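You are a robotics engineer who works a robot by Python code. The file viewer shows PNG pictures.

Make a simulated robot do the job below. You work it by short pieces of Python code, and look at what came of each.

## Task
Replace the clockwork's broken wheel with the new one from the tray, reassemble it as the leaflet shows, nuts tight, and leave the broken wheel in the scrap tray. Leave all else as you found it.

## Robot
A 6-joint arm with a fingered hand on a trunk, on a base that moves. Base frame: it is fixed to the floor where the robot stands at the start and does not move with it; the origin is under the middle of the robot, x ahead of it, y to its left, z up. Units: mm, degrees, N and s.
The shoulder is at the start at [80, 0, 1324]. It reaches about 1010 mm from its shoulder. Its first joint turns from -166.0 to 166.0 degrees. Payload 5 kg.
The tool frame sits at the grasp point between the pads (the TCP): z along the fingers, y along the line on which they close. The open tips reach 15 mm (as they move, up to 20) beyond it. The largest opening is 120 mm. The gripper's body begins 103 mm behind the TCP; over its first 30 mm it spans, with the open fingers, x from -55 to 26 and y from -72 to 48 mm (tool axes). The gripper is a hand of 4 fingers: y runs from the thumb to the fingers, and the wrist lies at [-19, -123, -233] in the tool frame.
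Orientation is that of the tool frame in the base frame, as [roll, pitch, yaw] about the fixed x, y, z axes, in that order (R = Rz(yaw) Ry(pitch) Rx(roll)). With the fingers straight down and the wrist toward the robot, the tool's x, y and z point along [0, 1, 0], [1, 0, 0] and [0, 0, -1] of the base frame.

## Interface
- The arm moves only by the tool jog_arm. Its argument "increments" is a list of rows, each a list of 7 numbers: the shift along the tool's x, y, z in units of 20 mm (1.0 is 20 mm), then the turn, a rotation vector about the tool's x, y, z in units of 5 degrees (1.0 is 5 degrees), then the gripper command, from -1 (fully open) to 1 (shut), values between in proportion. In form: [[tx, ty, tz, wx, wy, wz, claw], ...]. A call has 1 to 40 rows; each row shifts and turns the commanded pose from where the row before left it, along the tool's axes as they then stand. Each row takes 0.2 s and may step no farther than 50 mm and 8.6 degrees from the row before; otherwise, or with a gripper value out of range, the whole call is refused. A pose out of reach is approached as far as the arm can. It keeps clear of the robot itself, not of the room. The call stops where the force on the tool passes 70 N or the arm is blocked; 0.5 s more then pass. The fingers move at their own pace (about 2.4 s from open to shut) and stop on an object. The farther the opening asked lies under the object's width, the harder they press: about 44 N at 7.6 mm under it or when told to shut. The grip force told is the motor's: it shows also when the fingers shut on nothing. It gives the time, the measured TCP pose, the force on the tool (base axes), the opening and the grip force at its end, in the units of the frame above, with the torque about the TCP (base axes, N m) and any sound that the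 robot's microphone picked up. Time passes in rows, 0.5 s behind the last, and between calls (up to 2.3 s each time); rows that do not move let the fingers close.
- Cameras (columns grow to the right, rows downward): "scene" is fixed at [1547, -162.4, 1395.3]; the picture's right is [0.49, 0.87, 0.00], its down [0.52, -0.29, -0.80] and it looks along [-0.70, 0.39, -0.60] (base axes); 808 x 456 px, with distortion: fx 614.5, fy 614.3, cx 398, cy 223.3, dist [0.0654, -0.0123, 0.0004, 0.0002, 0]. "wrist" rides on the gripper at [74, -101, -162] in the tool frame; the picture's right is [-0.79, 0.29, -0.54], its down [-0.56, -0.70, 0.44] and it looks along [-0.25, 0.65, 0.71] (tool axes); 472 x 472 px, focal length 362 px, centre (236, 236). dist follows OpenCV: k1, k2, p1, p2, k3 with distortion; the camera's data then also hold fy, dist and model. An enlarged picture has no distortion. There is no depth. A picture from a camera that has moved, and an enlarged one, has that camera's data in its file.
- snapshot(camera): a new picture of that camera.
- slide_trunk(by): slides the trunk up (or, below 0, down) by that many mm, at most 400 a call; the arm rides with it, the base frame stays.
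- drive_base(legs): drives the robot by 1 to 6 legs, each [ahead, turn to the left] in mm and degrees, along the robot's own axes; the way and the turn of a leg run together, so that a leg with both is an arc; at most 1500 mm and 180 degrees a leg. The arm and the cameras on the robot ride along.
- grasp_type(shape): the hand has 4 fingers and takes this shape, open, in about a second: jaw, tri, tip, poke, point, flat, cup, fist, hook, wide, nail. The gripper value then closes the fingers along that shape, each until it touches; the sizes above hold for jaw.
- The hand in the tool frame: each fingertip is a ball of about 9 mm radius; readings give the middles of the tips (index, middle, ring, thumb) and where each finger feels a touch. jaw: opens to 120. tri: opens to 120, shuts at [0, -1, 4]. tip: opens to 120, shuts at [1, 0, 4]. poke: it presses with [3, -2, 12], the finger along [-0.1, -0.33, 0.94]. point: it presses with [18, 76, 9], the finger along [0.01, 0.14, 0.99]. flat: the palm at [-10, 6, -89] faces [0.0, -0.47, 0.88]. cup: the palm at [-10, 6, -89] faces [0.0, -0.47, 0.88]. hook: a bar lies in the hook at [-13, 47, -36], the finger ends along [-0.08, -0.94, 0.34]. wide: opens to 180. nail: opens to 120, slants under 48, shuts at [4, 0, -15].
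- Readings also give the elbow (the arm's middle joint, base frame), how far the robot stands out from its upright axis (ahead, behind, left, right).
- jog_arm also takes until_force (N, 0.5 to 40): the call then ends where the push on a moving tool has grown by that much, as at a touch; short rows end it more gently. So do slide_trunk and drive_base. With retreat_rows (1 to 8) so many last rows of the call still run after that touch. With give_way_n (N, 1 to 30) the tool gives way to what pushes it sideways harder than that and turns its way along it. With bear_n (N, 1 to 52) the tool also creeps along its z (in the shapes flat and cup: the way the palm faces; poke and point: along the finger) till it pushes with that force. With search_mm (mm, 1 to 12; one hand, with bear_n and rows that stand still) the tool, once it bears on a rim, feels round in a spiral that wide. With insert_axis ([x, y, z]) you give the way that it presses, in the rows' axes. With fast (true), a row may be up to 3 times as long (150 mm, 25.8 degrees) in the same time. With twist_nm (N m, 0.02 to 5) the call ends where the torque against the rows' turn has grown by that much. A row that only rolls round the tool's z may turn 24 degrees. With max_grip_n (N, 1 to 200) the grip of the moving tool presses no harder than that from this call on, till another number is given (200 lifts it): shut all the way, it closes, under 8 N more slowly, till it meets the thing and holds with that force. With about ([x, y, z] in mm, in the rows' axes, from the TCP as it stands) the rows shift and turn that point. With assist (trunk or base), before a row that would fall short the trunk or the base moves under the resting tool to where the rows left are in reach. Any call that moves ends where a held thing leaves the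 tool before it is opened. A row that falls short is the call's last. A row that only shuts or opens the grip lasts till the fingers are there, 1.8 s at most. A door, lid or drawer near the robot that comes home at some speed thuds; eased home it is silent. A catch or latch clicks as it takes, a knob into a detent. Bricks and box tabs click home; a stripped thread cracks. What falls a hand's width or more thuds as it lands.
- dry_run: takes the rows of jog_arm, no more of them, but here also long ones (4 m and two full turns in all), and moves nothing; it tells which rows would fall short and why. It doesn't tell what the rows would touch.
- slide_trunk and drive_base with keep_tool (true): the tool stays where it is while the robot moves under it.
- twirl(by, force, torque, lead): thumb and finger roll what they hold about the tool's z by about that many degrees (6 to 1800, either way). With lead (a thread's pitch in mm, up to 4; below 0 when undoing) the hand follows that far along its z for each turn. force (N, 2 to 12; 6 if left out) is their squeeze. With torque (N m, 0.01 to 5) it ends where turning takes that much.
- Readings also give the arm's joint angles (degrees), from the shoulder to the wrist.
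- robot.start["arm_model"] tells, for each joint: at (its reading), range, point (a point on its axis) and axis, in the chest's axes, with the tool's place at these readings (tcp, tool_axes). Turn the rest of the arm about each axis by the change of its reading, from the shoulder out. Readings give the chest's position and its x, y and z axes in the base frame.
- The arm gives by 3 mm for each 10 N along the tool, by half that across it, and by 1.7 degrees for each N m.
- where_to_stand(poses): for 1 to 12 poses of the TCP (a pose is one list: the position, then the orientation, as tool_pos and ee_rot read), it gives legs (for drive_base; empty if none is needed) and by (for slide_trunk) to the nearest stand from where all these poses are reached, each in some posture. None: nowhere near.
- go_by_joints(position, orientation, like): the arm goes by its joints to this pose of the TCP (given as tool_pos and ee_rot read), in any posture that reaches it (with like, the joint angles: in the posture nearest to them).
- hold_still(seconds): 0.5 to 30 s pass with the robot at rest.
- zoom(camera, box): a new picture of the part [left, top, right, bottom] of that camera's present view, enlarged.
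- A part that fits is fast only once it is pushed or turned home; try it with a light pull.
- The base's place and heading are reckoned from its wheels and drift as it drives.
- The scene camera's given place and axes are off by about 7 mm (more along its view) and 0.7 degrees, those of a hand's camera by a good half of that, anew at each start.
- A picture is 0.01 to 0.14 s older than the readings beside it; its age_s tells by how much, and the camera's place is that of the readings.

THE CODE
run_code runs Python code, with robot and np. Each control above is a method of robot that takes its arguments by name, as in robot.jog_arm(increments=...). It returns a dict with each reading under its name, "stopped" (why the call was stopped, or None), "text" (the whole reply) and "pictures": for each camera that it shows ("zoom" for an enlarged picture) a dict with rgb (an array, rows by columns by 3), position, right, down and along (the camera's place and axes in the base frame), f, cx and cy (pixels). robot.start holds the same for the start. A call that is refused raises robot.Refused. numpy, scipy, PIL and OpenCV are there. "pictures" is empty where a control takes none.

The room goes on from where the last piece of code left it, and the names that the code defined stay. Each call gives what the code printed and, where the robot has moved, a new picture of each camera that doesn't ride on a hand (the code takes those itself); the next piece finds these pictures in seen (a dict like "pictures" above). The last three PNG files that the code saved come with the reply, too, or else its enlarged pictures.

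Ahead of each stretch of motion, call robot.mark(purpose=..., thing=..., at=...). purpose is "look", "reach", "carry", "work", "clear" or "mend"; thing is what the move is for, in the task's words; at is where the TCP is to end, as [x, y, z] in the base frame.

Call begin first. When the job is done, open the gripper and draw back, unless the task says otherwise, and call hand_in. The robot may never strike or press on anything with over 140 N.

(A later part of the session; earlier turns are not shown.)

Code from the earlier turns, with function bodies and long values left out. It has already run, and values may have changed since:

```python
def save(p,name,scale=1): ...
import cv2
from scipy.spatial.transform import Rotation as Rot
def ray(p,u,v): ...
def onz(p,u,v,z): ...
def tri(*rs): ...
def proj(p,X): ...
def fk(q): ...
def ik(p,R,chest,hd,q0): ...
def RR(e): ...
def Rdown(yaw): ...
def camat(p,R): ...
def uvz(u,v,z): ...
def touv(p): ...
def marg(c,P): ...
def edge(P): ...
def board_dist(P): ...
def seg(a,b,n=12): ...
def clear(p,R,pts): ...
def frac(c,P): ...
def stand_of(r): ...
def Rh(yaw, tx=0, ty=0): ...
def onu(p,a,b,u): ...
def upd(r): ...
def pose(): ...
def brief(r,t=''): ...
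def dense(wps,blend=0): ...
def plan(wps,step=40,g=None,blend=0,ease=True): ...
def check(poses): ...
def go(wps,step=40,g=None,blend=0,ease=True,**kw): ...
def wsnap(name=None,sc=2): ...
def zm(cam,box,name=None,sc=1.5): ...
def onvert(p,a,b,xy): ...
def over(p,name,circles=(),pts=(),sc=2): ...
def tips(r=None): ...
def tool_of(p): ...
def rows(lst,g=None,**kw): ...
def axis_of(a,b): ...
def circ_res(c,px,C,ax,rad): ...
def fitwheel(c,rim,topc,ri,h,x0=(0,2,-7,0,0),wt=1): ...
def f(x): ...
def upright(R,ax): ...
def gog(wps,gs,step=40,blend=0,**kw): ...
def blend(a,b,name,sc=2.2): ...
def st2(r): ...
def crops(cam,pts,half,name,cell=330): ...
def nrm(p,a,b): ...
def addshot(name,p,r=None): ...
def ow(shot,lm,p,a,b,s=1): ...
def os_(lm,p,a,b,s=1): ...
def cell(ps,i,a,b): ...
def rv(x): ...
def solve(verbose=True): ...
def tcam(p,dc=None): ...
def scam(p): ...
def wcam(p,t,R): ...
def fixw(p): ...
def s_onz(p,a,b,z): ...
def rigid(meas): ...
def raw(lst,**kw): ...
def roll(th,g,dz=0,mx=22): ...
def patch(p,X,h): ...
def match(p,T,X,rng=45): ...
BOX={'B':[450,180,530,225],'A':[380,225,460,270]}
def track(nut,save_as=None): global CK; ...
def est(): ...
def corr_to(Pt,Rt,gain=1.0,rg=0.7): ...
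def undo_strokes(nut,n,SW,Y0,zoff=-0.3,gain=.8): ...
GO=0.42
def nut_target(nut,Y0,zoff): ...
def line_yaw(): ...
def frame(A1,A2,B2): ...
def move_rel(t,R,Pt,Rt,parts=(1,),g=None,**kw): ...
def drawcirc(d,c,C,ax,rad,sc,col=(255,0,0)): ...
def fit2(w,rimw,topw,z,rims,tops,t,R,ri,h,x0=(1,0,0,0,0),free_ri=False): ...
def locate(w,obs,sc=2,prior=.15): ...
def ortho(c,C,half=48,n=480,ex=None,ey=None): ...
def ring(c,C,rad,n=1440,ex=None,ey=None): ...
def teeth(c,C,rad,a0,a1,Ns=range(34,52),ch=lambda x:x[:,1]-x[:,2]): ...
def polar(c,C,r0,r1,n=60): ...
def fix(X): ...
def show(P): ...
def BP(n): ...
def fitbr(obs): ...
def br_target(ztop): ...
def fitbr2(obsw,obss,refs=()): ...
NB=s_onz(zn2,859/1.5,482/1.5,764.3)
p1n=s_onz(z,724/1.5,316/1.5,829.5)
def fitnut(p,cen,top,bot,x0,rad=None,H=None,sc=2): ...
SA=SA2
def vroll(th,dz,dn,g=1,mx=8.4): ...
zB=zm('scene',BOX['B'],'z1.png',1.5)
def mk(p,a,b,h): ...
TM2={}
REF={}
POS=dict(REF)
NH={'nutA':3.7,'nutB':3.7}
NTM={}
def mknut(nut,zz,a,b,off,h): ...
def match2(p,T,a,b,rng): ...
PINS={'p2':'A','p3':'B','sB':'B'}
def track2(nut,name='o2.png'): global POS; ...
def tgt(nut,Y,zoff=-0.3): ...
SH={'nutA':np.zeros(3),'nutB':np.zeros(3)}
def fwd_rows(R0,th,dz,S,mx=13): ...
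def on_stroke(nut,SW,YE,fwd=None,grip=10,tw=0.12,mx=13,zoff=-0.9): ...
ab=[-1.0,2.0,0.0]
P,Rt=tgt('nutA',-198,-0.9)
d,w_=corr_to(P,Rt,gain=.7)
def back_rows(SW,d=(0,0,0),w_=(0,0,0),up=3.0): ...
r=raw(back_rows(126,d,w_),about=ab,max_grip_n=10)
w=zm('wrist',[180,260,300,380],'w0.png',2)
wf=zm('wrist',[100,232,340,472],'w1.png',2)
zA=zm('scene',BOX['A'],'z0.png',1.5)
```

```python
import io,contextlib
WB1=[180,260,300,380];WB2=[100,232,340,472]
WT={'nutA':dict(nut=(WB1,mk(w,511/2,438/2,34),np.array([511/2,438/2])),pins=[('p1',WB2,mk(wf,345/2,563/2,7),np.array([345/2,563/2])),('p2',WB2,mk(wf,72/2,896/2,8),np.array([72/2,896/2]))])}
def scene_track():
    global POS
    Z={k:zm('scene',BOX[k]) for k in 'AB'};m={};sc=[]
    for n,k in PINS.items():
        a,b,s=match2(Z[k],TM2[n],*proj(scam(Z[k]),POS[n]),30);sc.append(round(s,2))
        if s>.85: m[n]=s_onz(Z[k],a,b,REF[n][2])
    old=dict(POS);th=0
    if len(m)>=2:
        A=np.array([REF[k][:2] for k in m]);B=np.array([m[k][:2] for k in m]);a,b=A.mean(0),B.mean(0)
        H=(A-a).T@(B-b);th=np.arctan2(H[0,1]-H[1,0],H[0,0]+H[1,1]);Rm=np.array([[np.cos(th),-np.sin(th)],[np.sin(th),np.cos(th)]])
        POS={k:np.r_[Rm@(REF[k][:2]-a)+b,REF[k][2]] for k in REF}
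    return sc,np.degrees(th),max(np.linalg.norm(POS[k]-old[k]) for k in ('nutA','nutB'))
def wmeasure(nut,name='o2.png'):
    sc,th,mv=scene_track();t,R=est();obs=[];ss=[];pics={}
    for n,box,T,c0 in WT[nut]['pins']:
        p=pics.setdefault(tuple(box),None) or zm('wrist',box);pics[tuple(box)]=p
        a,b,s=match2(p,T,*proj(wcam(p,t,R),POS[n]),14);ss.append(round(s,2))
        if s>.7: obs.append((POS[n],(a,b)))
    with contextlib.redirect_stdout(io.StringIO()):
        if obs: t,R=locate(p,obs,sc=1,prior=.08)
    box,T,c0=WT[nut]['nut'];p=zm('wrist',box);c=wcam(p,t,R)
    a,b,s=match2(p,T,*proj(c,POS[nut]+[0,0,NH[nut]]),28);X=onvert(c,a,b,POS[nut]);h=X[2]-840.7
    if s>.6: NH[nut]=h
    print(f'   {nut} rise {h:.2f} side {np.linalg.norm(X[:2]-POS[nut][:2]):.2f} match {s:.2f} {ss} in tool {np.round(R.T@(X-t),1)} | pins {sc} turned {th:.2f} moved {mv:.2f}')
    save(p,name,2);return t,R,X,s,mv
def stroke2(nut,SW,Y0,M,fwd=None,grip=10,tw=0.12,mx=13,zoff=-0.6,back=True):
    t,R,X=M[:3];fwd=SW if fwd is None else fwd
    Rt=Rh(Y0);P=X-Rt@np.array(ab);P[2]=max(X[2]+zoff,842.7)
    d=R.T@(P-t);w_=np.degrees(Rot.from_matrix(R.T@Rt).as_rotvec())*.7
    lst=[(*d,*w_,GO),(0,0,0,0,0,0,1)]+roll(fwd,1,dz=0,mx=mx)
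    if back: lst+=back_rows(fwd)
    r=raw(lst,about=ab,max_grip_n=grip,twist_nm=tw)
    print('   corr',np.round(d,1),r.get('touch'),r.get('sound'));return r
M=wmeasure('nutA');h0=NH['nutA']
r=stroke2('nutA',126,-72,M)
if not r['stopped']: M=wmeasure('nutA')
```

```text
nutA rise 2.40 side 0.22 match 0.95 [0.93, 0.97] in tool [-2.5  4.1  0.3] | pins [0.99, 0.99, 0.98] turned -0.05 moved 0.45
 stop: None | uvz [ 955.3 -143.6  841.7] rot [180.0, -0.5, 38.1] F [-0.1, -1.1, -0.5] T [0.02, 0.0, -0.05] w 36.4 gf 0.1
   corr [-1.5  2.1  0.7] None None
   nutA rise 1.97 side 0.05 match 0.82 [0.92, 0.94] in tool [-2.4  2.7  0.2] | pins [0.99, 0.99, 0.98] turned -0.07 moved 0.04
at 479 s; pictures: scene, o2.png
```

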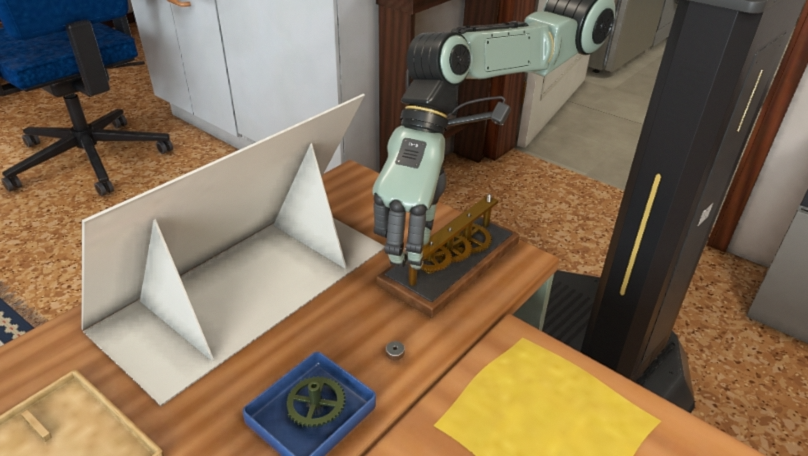

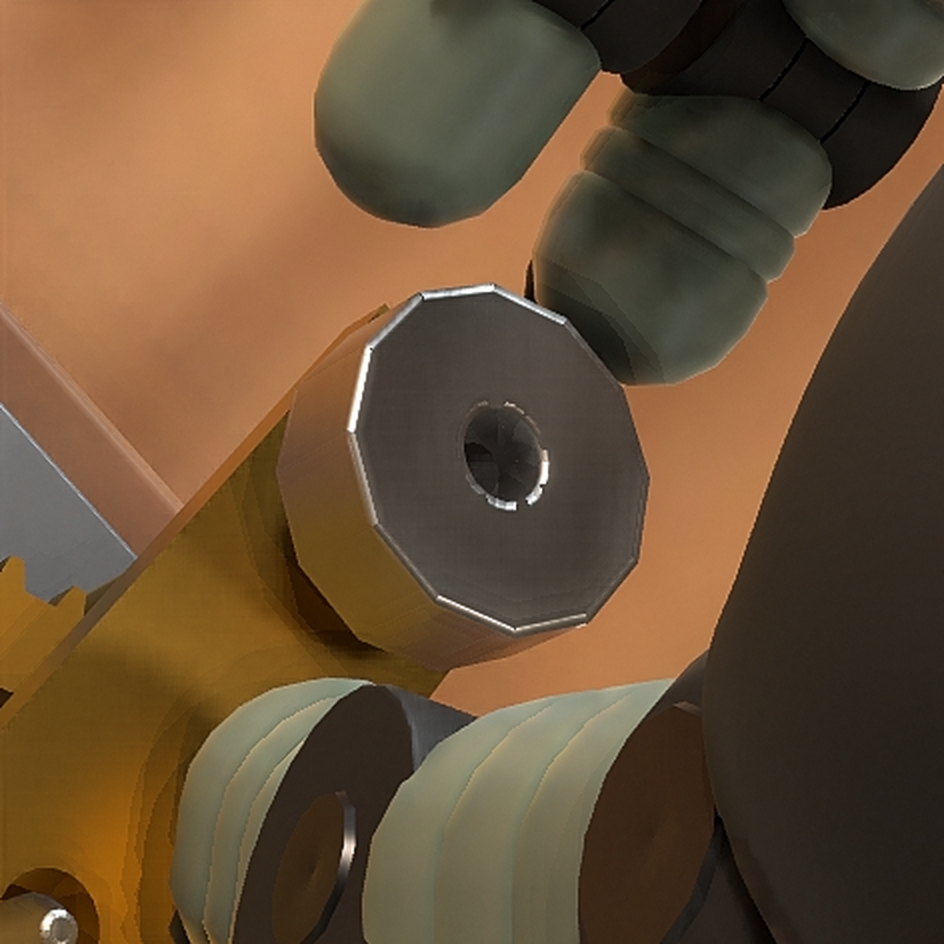

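```python
for k in range(4):
    h0=NH['nutA'];r=stroke2('nutA',126,-72,M)
    if r['stopped']: break
    M=wmeasure('nutA')
    if M[3]<.6 or abs(h0-NH['nutA']-.35)>.3 or M[4]>1.5: print('check');break
```

```text
stop: stopped in row 5: the torque grew by the amount asked; the commanded pose is now the measured one | uvz [ 954.5 -146.5  840.9] rot [-179.9, -0.1, 28.6] F [0.7, 0.6, 1.1] T [-0.01, -0.05, 0.0] w 17.7 gf 7.7
   corr [-1.4  0.7  0.2] [[7.1, 11.6, 4.6], [-7.1, 13.2, 3.3], None, [0.6, -10.1, 3.6]] None
at 482 s; pictures: scene
```

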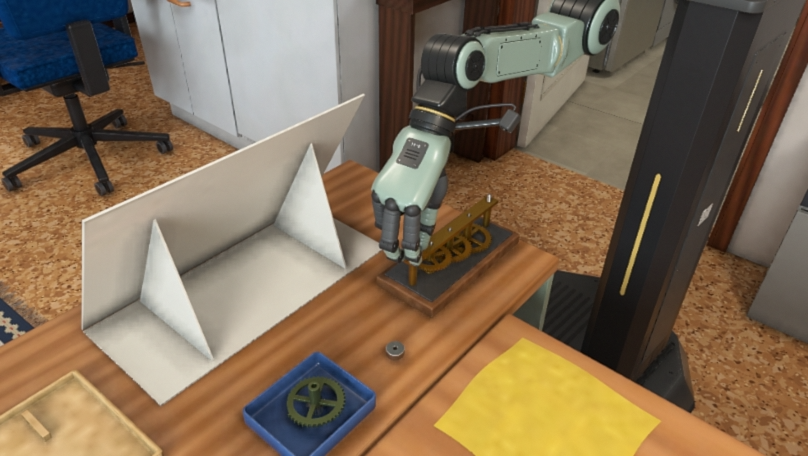

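```python
print(r['text'])
w=zm('wrist',WB1,'w0.png',2);zA=zm('scene',[375,225,465,290],'z0.png',1.5);print(touv(est()[0]))
```

```text
time: 481.6
tool_pos: [946.8, 188.6, 840.9]
ee_rot: [-179.9, -0.1, 28.6]
wrist_force: [0.7, 0.6, 1.1]
ft_torque: [-0.01, -0.05, 0.0]
width: 17.7
finger_force: 7.7
shape: tri
fingertips: [[10.9, 16.7, 5.3], [-11.8, 17.8, 3.8], [-32.3, -5.9, -75.1], [1.0, -18.2, 2.9]]
touch: [[7.1, 11.6, 4.6], [-7.1, 13.2, 3.3], -, [0.6, -10.1, 3.6]]
joint angles: [-90.1, 12.1, 0.0, 88.2, 8.5, -64.3, -13.8]
elbow: [776.6, 615.5, 1052.5]
joints allow a turn about the tool's z of: [130.0, -100.0]
trunk travel left (down, up): [-722.0, 118.0]
robot x, y, heading: [821.8, 755.9, -164.1]
stands out: [296.0, 296.0, 649.0, 338.0]
chest position: [819.4, 755.8, 1441.8]
chest axes: [[-0.9617, -0.274, -0.0007], [0.274, -0.9617, -0.0005], [-0.0005, -0.0007, 1.0]]
stopped in row 5: the torque grew by the amount asked; the commanded pose is now the measured one
[ 955.5 -146.4  841.3]
at 482 s; pictures: w0.png, z0.png
```

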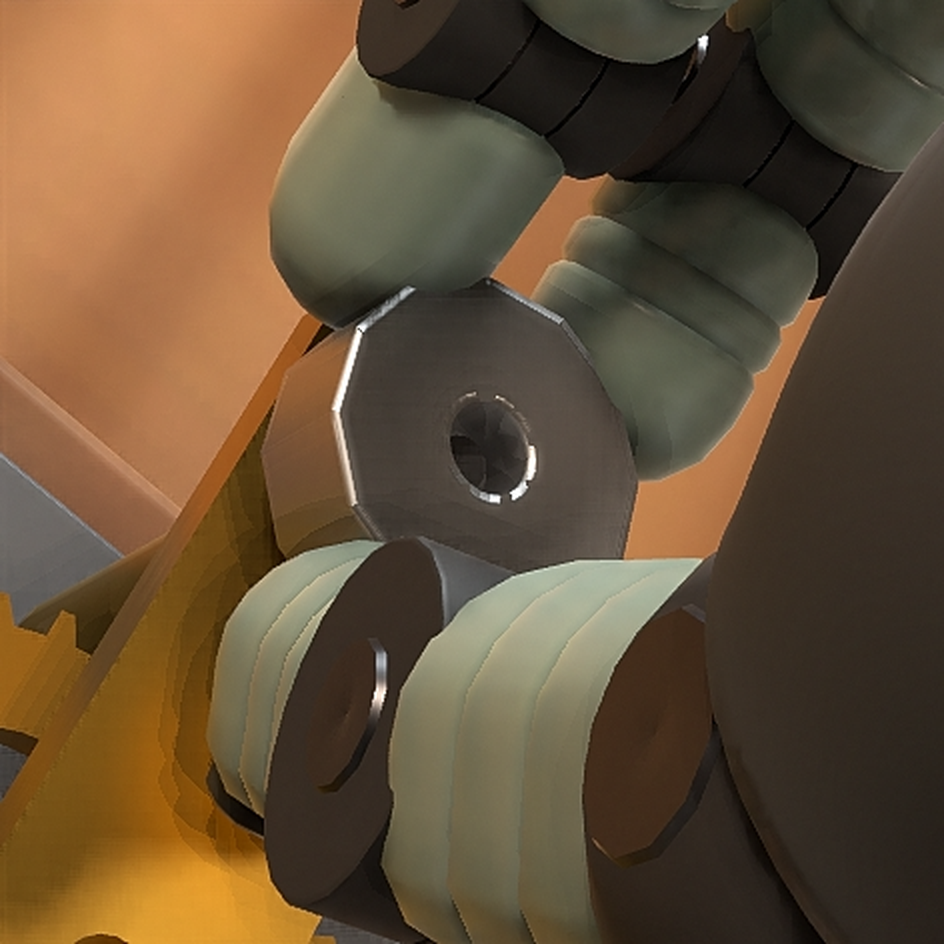

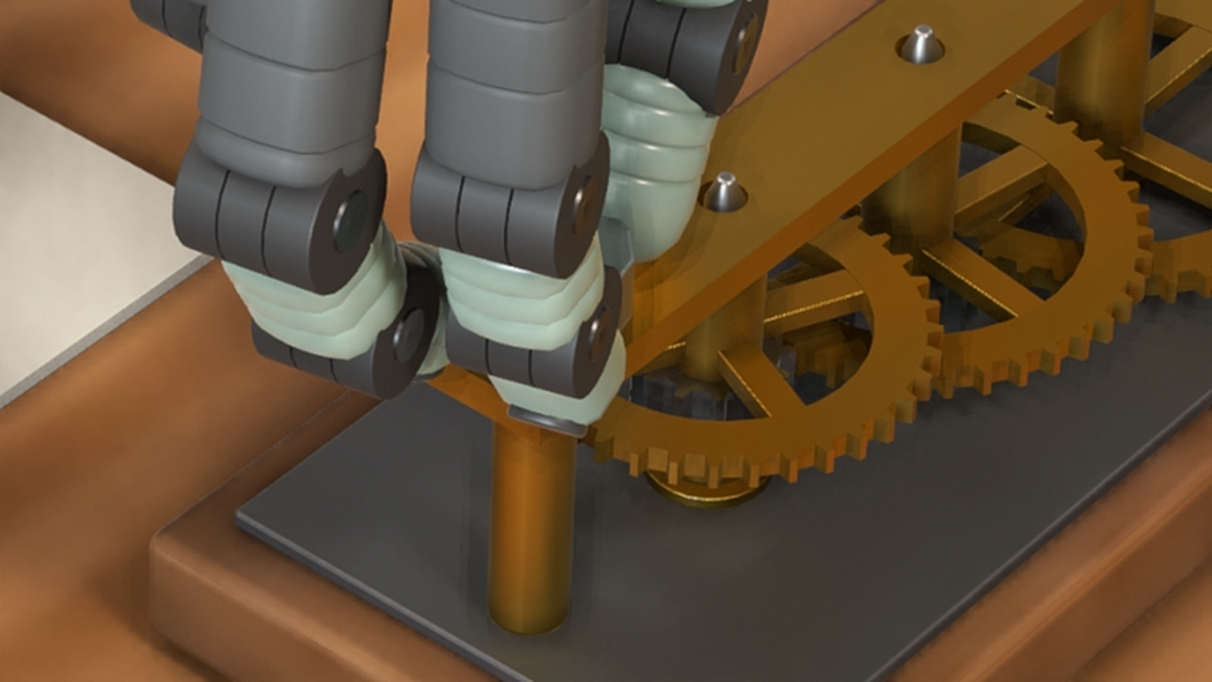

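```python
fw=roll(116,1,mx=13);fw[0]=(0,0,-.5,0,0,fw[0][5],1);fw[1]=(0,0,-.4,0,0,fw[1][5],1)
r=raw(fw+back_rows(126),about=ab,max_grip_n=10,twist_nm=.2);print(r.get('touch'),r.get('sound'))
def stroke2(nut,SW,Y0,M,fwd=None,grip=10,tw=0.2,mx=13,zoff=0.2,back=True,zmin=843.5):
    t,R,X=M[:3];fwd=SW if fwd is None else fwd
    Rt=Rh(Y0);P=X-Rt@np.array(ab);P[2]=max(X[2]+zoff,zmin)
    d=R.T@(P-t);w_=np.degrees(Rot.from_matrix(R.T@Rt).as_rotvec())*.7
    lst=[(*d,*w_,GO),(0,0,0,0,0,0,1)]+roll(fwd,1,dz=0,mx=mx)
    if back: lst+=back_rows(fwd)
    r=raw(lst,about=ab,max_grip_n=grip,twist_nm=tw)
    print('   corr',np.round(d,1),r.get('touch'),r.get('sound'));return r
if not r['stopped']:
  M=wmeasure('nutA')
  for k in range(3):
    h0=NH['nutA'];r=stroke2('nutA',126,-72,M)
    if r['stopped']: break
    M=wmeasure('nutA')
    if M[3]<.6 or abs(h0-NH['nutA']-.35)>.3 or M[4]>1.5: print('check');break
```

```text
stop: None | uvz [ 954.2 -146.   842.1] rot [179.7, 0.0, 38.3] F [0.4, -0.6, 0.0] T [-0.01, 0.04, 0.02] w 36.0 gf 0.1
None None
   nutA rise 1.72 side 0.19 match 0.80 [0.91, 0.93] in tool [ 0.1  2.3 -0.4] | pins [0.99, 0.99, 0.98] turned -0.07 moved 0.02
 stop: None | uvz [ 955.8 -145.2  846.1] rot [-179.7, -0.2, 38.3] F [-0.9, 0.4, 0.0] T [0.03, 0.02, -0.01] w 36.3 gf 0.0
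   corr [ 1.1  0.3 -1.5] None None
   nutA rise 1.20 side 0.03 match 0.81 [0.94, 0.94] in tool [-1.6  2.1  3.3] | pins [0.99, 0.99, 0.98] turned -0.07 moved 0.01
 stop: None | uvz [ 955.1 -144.8  842.7] rot [-179.7, -0.2, 38.2] F [-0.2, 0.8, -0.7] T [0.02, -0.03, 0.01] w 35.2 gf 0.1
   corr [-0.6  0.1  1.7] None None
   nutA rise 0.85 side 0.24 match 0.80 [0.98, 0.95] in tool [-1.6  2.6  1.4] | pins [0.99, 0.99, 0.98] turned -0.07 moved 0.00
 stop: None | uvz [ 956.  -146.7  841.9] rot [179.8, 0.0, 38.0] F [0.5, 0.5, -0.3] T [-0.02, -0.04, -0.01] w 34.7 gf 0.0
   corr [-0.6  0.6 -0.5] None None
   nutA rise 0.53 side 0.06 match 0.79 [0.97, 0.96] in tool [-0.6  1.7  1.6] | pins [0.99, 0.99, 0.97] turned -0.08 moved 0.02
at 509 s; pictures: scene, o2.png
```

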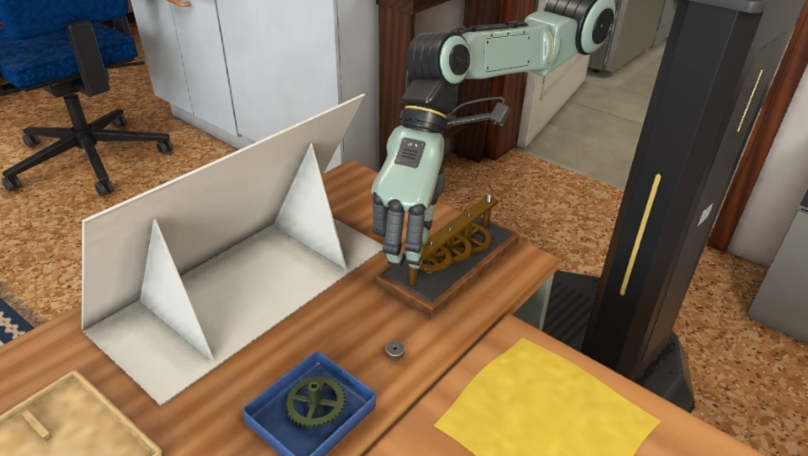

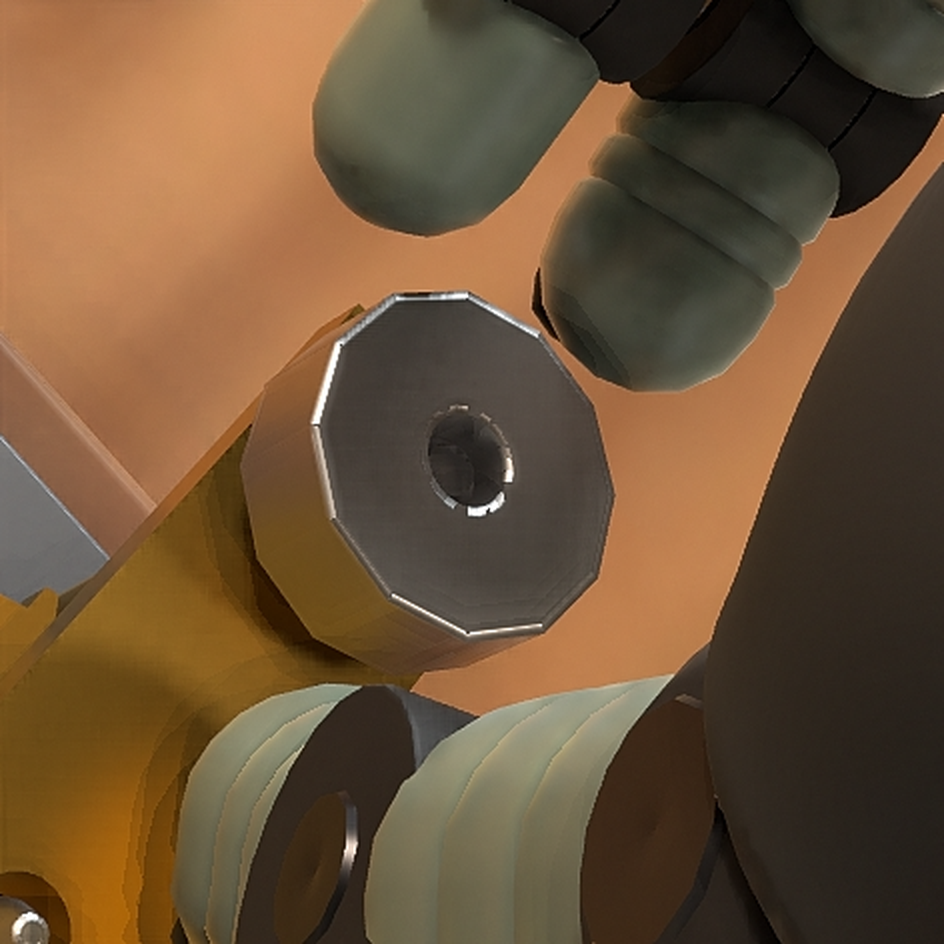

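```python
r=stroke2('nutA',126,-72,M,grip=20,tw=.2,mx=9,back=False,zmin=843.2)
print(scene_track())
w=zm('wrist',WB1,'w0.png',2);zA=zm('scene',BOX['A'],'z0.png',1.5);print(touv(est()[0]))
```

```text
stop: None | uvz [ 957.3 -150.1  842.8] rot [-179.9, 0.1, -88.3] F [1.0, -0.4, -2.0] T [0.02, 0.06, 0.04] w 15.3 gf 20.0
   corr [ 0.4 -0.3 -0.4] [[6.9, 10.9, 3.6], [-7.6, 11.9, 3.9], None, [1.9, -9.8, 2.9]] None
([0.99, 0.99, 0.98], np.float64(-0.08347141652661778), np.float64(0.016412326959103586))
[ 956.5 -151.4  842.9]
at 514 s; pictures: scene, w0.png, z0.png
```

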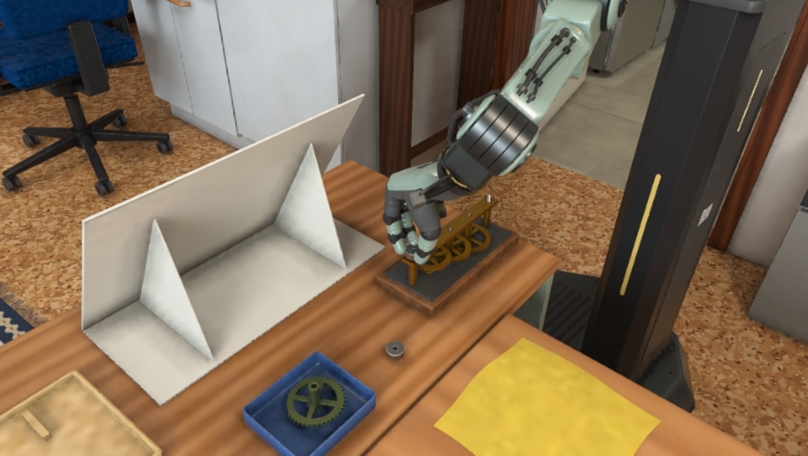

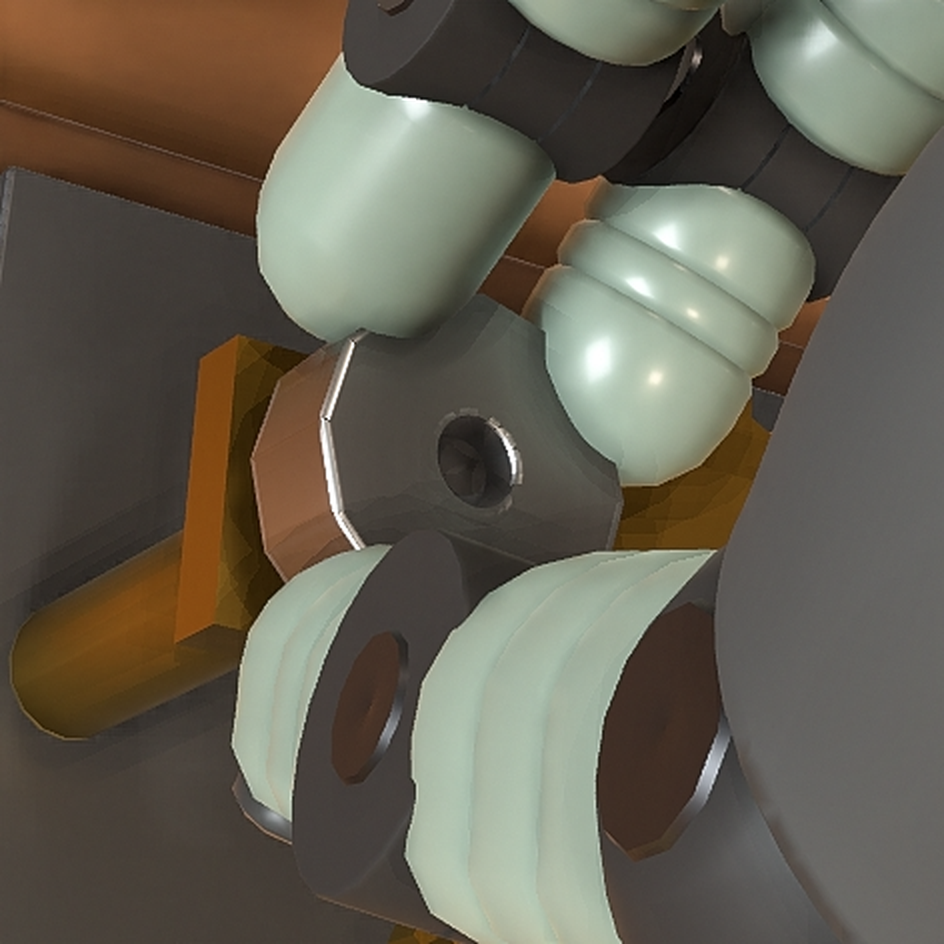

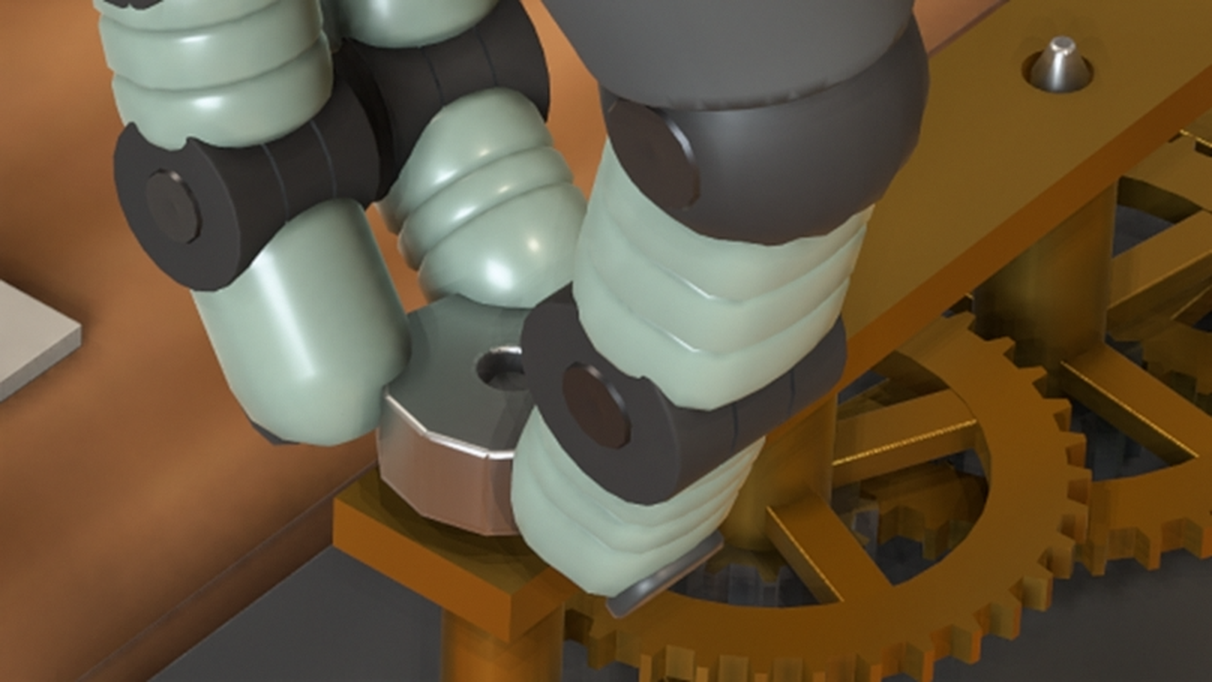

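```python
print('rise by scene',onvert(scam(zA),513/1.5,368/1.5,POS['nutA'])[2]-840.7)
r=raw(back_rows(126),about=ab,max_grip_n=20)
M=wmeasure('nutA','o1.png')
r=stroke2('nutA',126,-72,M,grip=20,tw=.2,mx=8,back=False,zmin=843.0)
print(scene_track())
w=zm('wrist',WB1,'w0.png',2);zA=zm('scene',BOX['A'],'z0.png',1.5);print(touv(est()[0]))
```

```text
rise by scene -0.11585554194459746
 stop: None | uvz [ 955.  -146.3  844.4] rot [179.9, 0.0, 38.1] F [0.1, 0.1, -0.9] T [0.01, 0.01, 0.01] w 35.7 gf 0.1
   nutA rise 0.34 side 0.11 match 0.78 [0.92, 0.94] in tool [-0.6  1.7  2.8] | pins [0.99, 0.99, 0.97] turned -0.08 moved 0.02
 stop: stopped in row 14: the torque grew by the amount asked; the commanded pose is now the measured one | uvz [ 957.4 -148.8  842.6] rot [179.8, 0.0, -40.4] F [2.0, -0.3, 0.0] T [-0.01, -0.01, 0.27] w 15.9 gf 20.5
   corr [ 0.4 -0.3  0.9] [[7.1, 9.6, 3.6], [-9.4, 12.0, 5.1], None, [-0.7, -9.8, 0.9]] None
([0.46, 0.99, 0.98], np.float64(-0.16912074530748236), np.float64(0.2919635949190179))
[ 958.  -149.   842.3]
at 522 s; pictures: scene, o1.png, w0.png, z0.png
```

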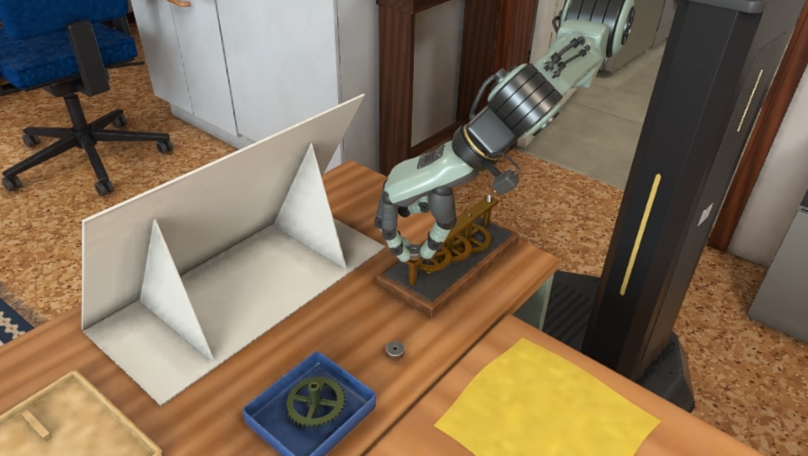

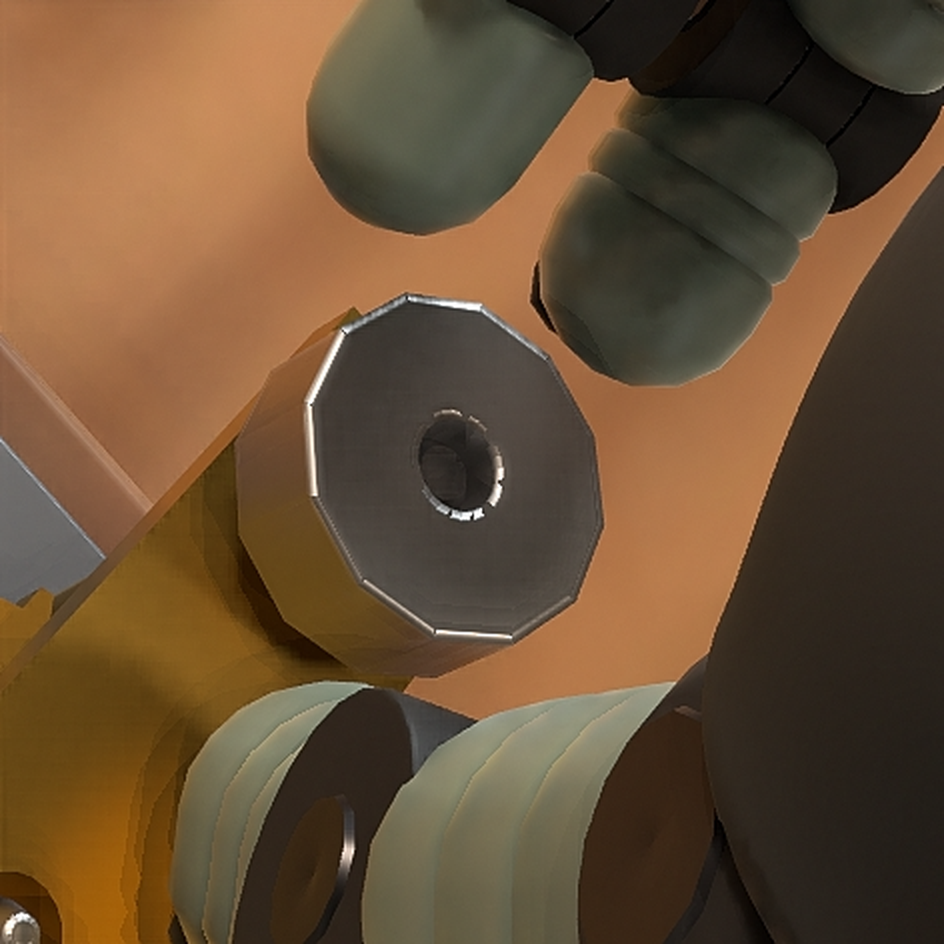

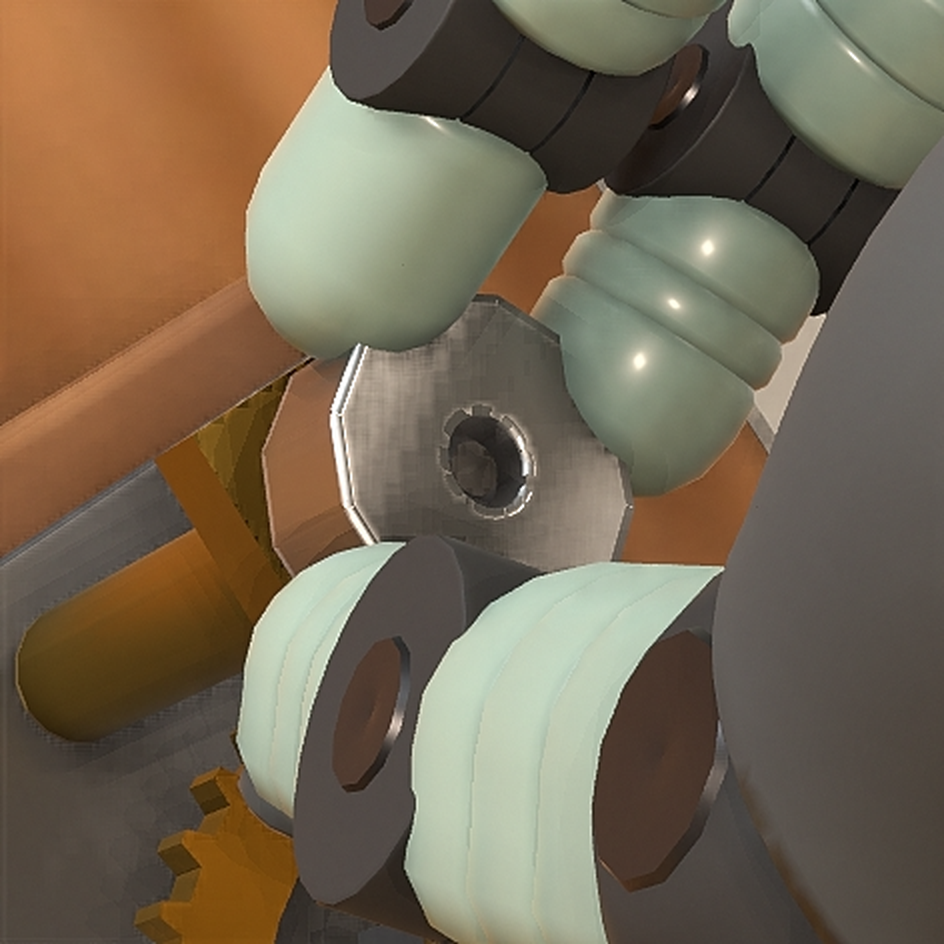

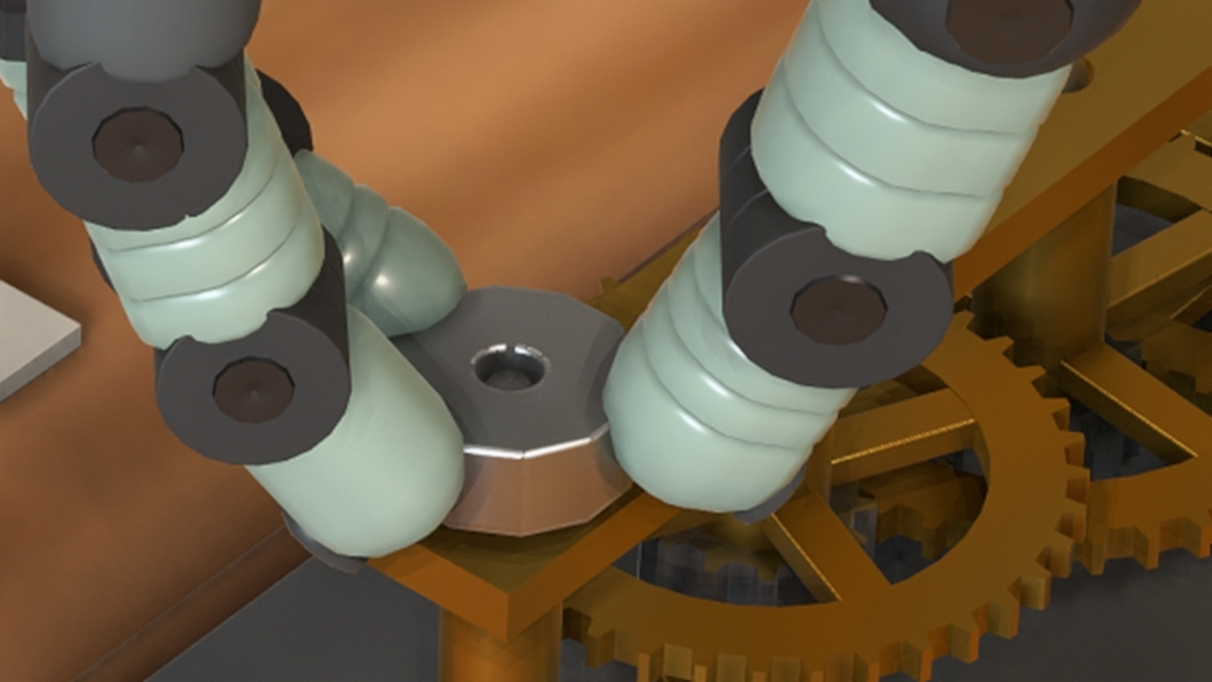

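```python
zA0,w0_=zA,w
r=raw([(0,0,0,0,0,2,1)]*4+[(0,0,0,0,0,0,1)]*2,about=ab,max_grip_n=20,twist_nm=.11);print(r.get('touch'),r.get('sound'))
print(scene_track())
w=zm('wrist',WB1);zA=zm('scene',BOX['A']);blend(zA0,zA,'z0.png',1.5);blend(w0_,w,'w0.png',2)
```

```text
stop: None | uvz [ 958.4 -148.7  842. ] rot [179.5, -0.2, -48.4] F [0.0, -1.2, -0.4] T [-0.06, -0.01, 0.21] w 14.6 gf 20.2
[[6.6, 8.2, 3.7], [-9.0, 11.2, 5.0], None, [0.1, -10.5, 3.0]] None
([0.28, 0.99, 0.33], np.float64(0.0), np.float64(0.0))
at 525 s; pictures: scene, z0.png, w0.png
```

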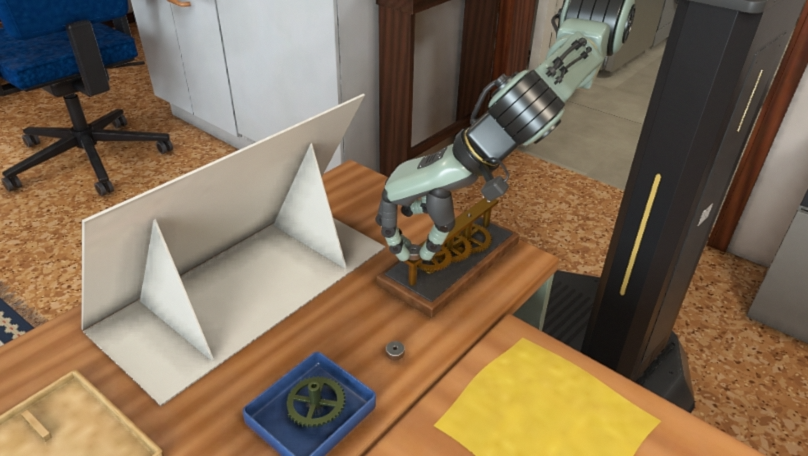

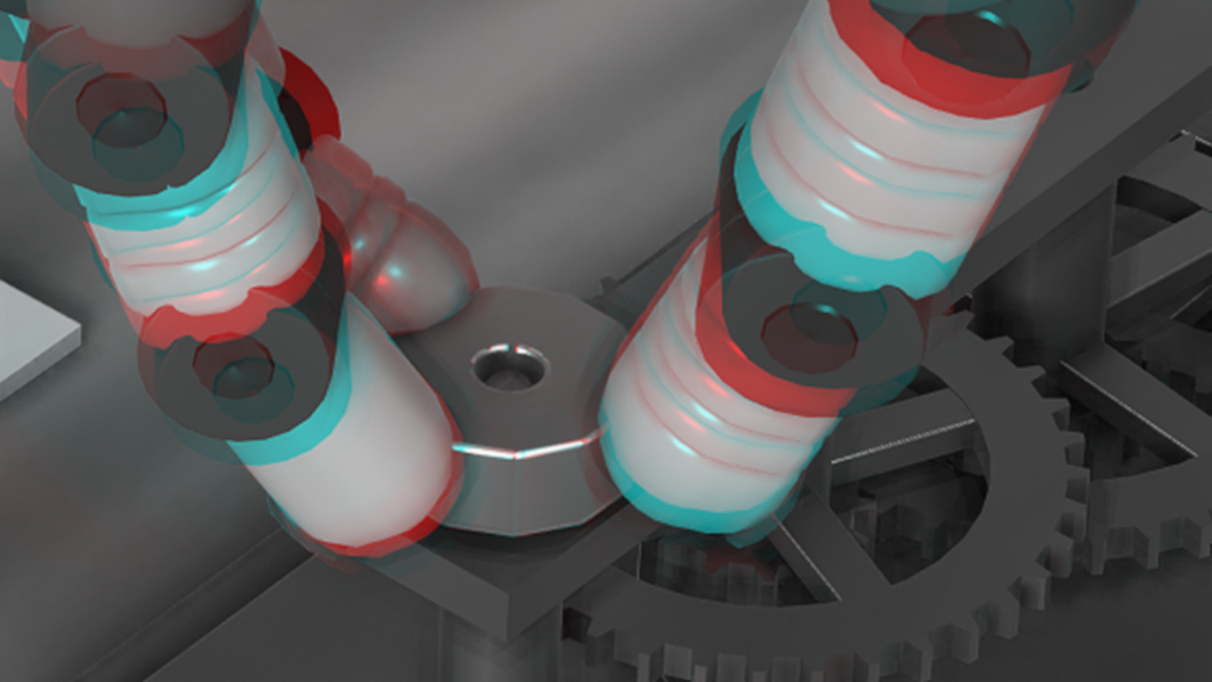

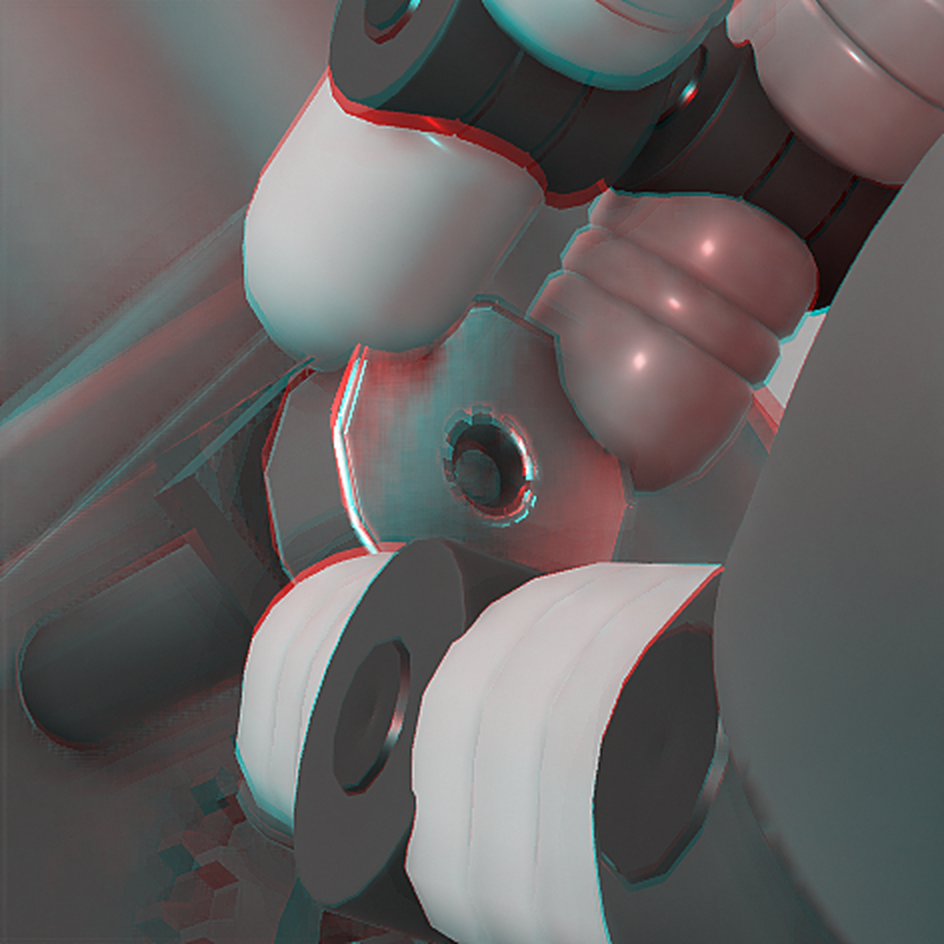

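```python
t,R=pose();up=R.T@np.array([0,0,1.])
robot.mark(purpose='clear',thing='near nut',at=[float(x) for x in t+[0,0,24]])
r=raw([(0,0,0,0,0,0,.35),(0,0,0,0,0,0,.35),(*(up*9),0,0,0,.35),(*(up*15),0,0,0,.35)])
Rg=Rh(-80);Pg=NB-Rg@np.array([ab[0],ab[1],1.6])
robot.mark(purpose='reach',thing='far nut',at=[float(x) for x in Pg])
t,R=pose()
wps=[(t+[0,0,8],Rh(-152)),(Pg+[0,0,85],Rh(-88)),(Pg+[0,0,27],Rg)]
rw,ps=plan(wps,30,.33,30);check(ps);print([np.round(touv(p)) for p,_ in ps]);dr=robot.dry_run(increments=rw)['text'];print(dr)
if dr.startswith('every'): r=go(wps,30,.33,30)
w=zm('wrist',[150,260,290,400],'w0.png',2)
t,R=est();print(touv(t),proj(wcam(w,t,R),NB)*2)
print(scene_track(),touv(POS['nutA']),touv(POS['nutB']))
zB=zm('scene',BOX['B'],'z1.png',1.5);zA=zm('scene',BOX['A'],'z0.png',1.5)
```

```text
stop: None | uvz [ 958.6 -151.   863.5] rot [179.6, -0.1, -48.6] F [-0.8, 0.0, -0.5] T [0.01, -0.04, 0.0] w 42.0 gf 0.0
err,clear,elbow,wrist [(0, 80, 78, -90), (0, 81, 80, -87), (0, 85, 79, -82), (0, 91, 79, -78), (0, 96, 78, -74), (0, 101, 77, -70), (0, 107, 75, -66), (0, 113, 73, -63), (0, 119, 70, -60), (0, 126, 67, -57), (0, 124, 61, -52), (0, 112, 54, -47), (0, 108, 51, -45)]
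[array([ 959., -151.,  868.]), array([ 962., -158.,  870.]), array([ 968., -168.,  868.]), array([ 974., -180.,  866.]), array([ 980., -191.,  863.]), array([ 986., -202.,  861.]), array([ 992., -213.,  859.]), array([ 998., -225.,  857.]), array([1004., -236.,  854.]), array([1010., -247.,  851.]), array([1013., -253.,  832.]), array([1013., -254.,  804.]), array([1013., -254.,  793.])]
every row is in reach
fingertips at the last pose, as now bent (base frame): [[1061.0, 90.0, 791.0], [1041.0, 80.0, 791.0], [1003.0, 101.0, 861.0], [1022.0, 136.0, 792.0]]
 stop: None | uvz [1013.8 -251.9  796.5] rot [-179.8, -0.1, 29.8] F [0.1, 0.3, -0.8] T [-0.03, 0.0, 0.02] w 42.0 gf 0.1
[1014.2 -251.4  796.7] [446.7 474. ]
([0.98, 0.99, 0.73], np.float64(-0.15567466437883737), np.float64(0.1067869946743026)) [ 955.  -148.4  840.7] [956.6  47.1 840.7]
at 530 s; pictures: scene, w0.png, z1.png, z0.png
```

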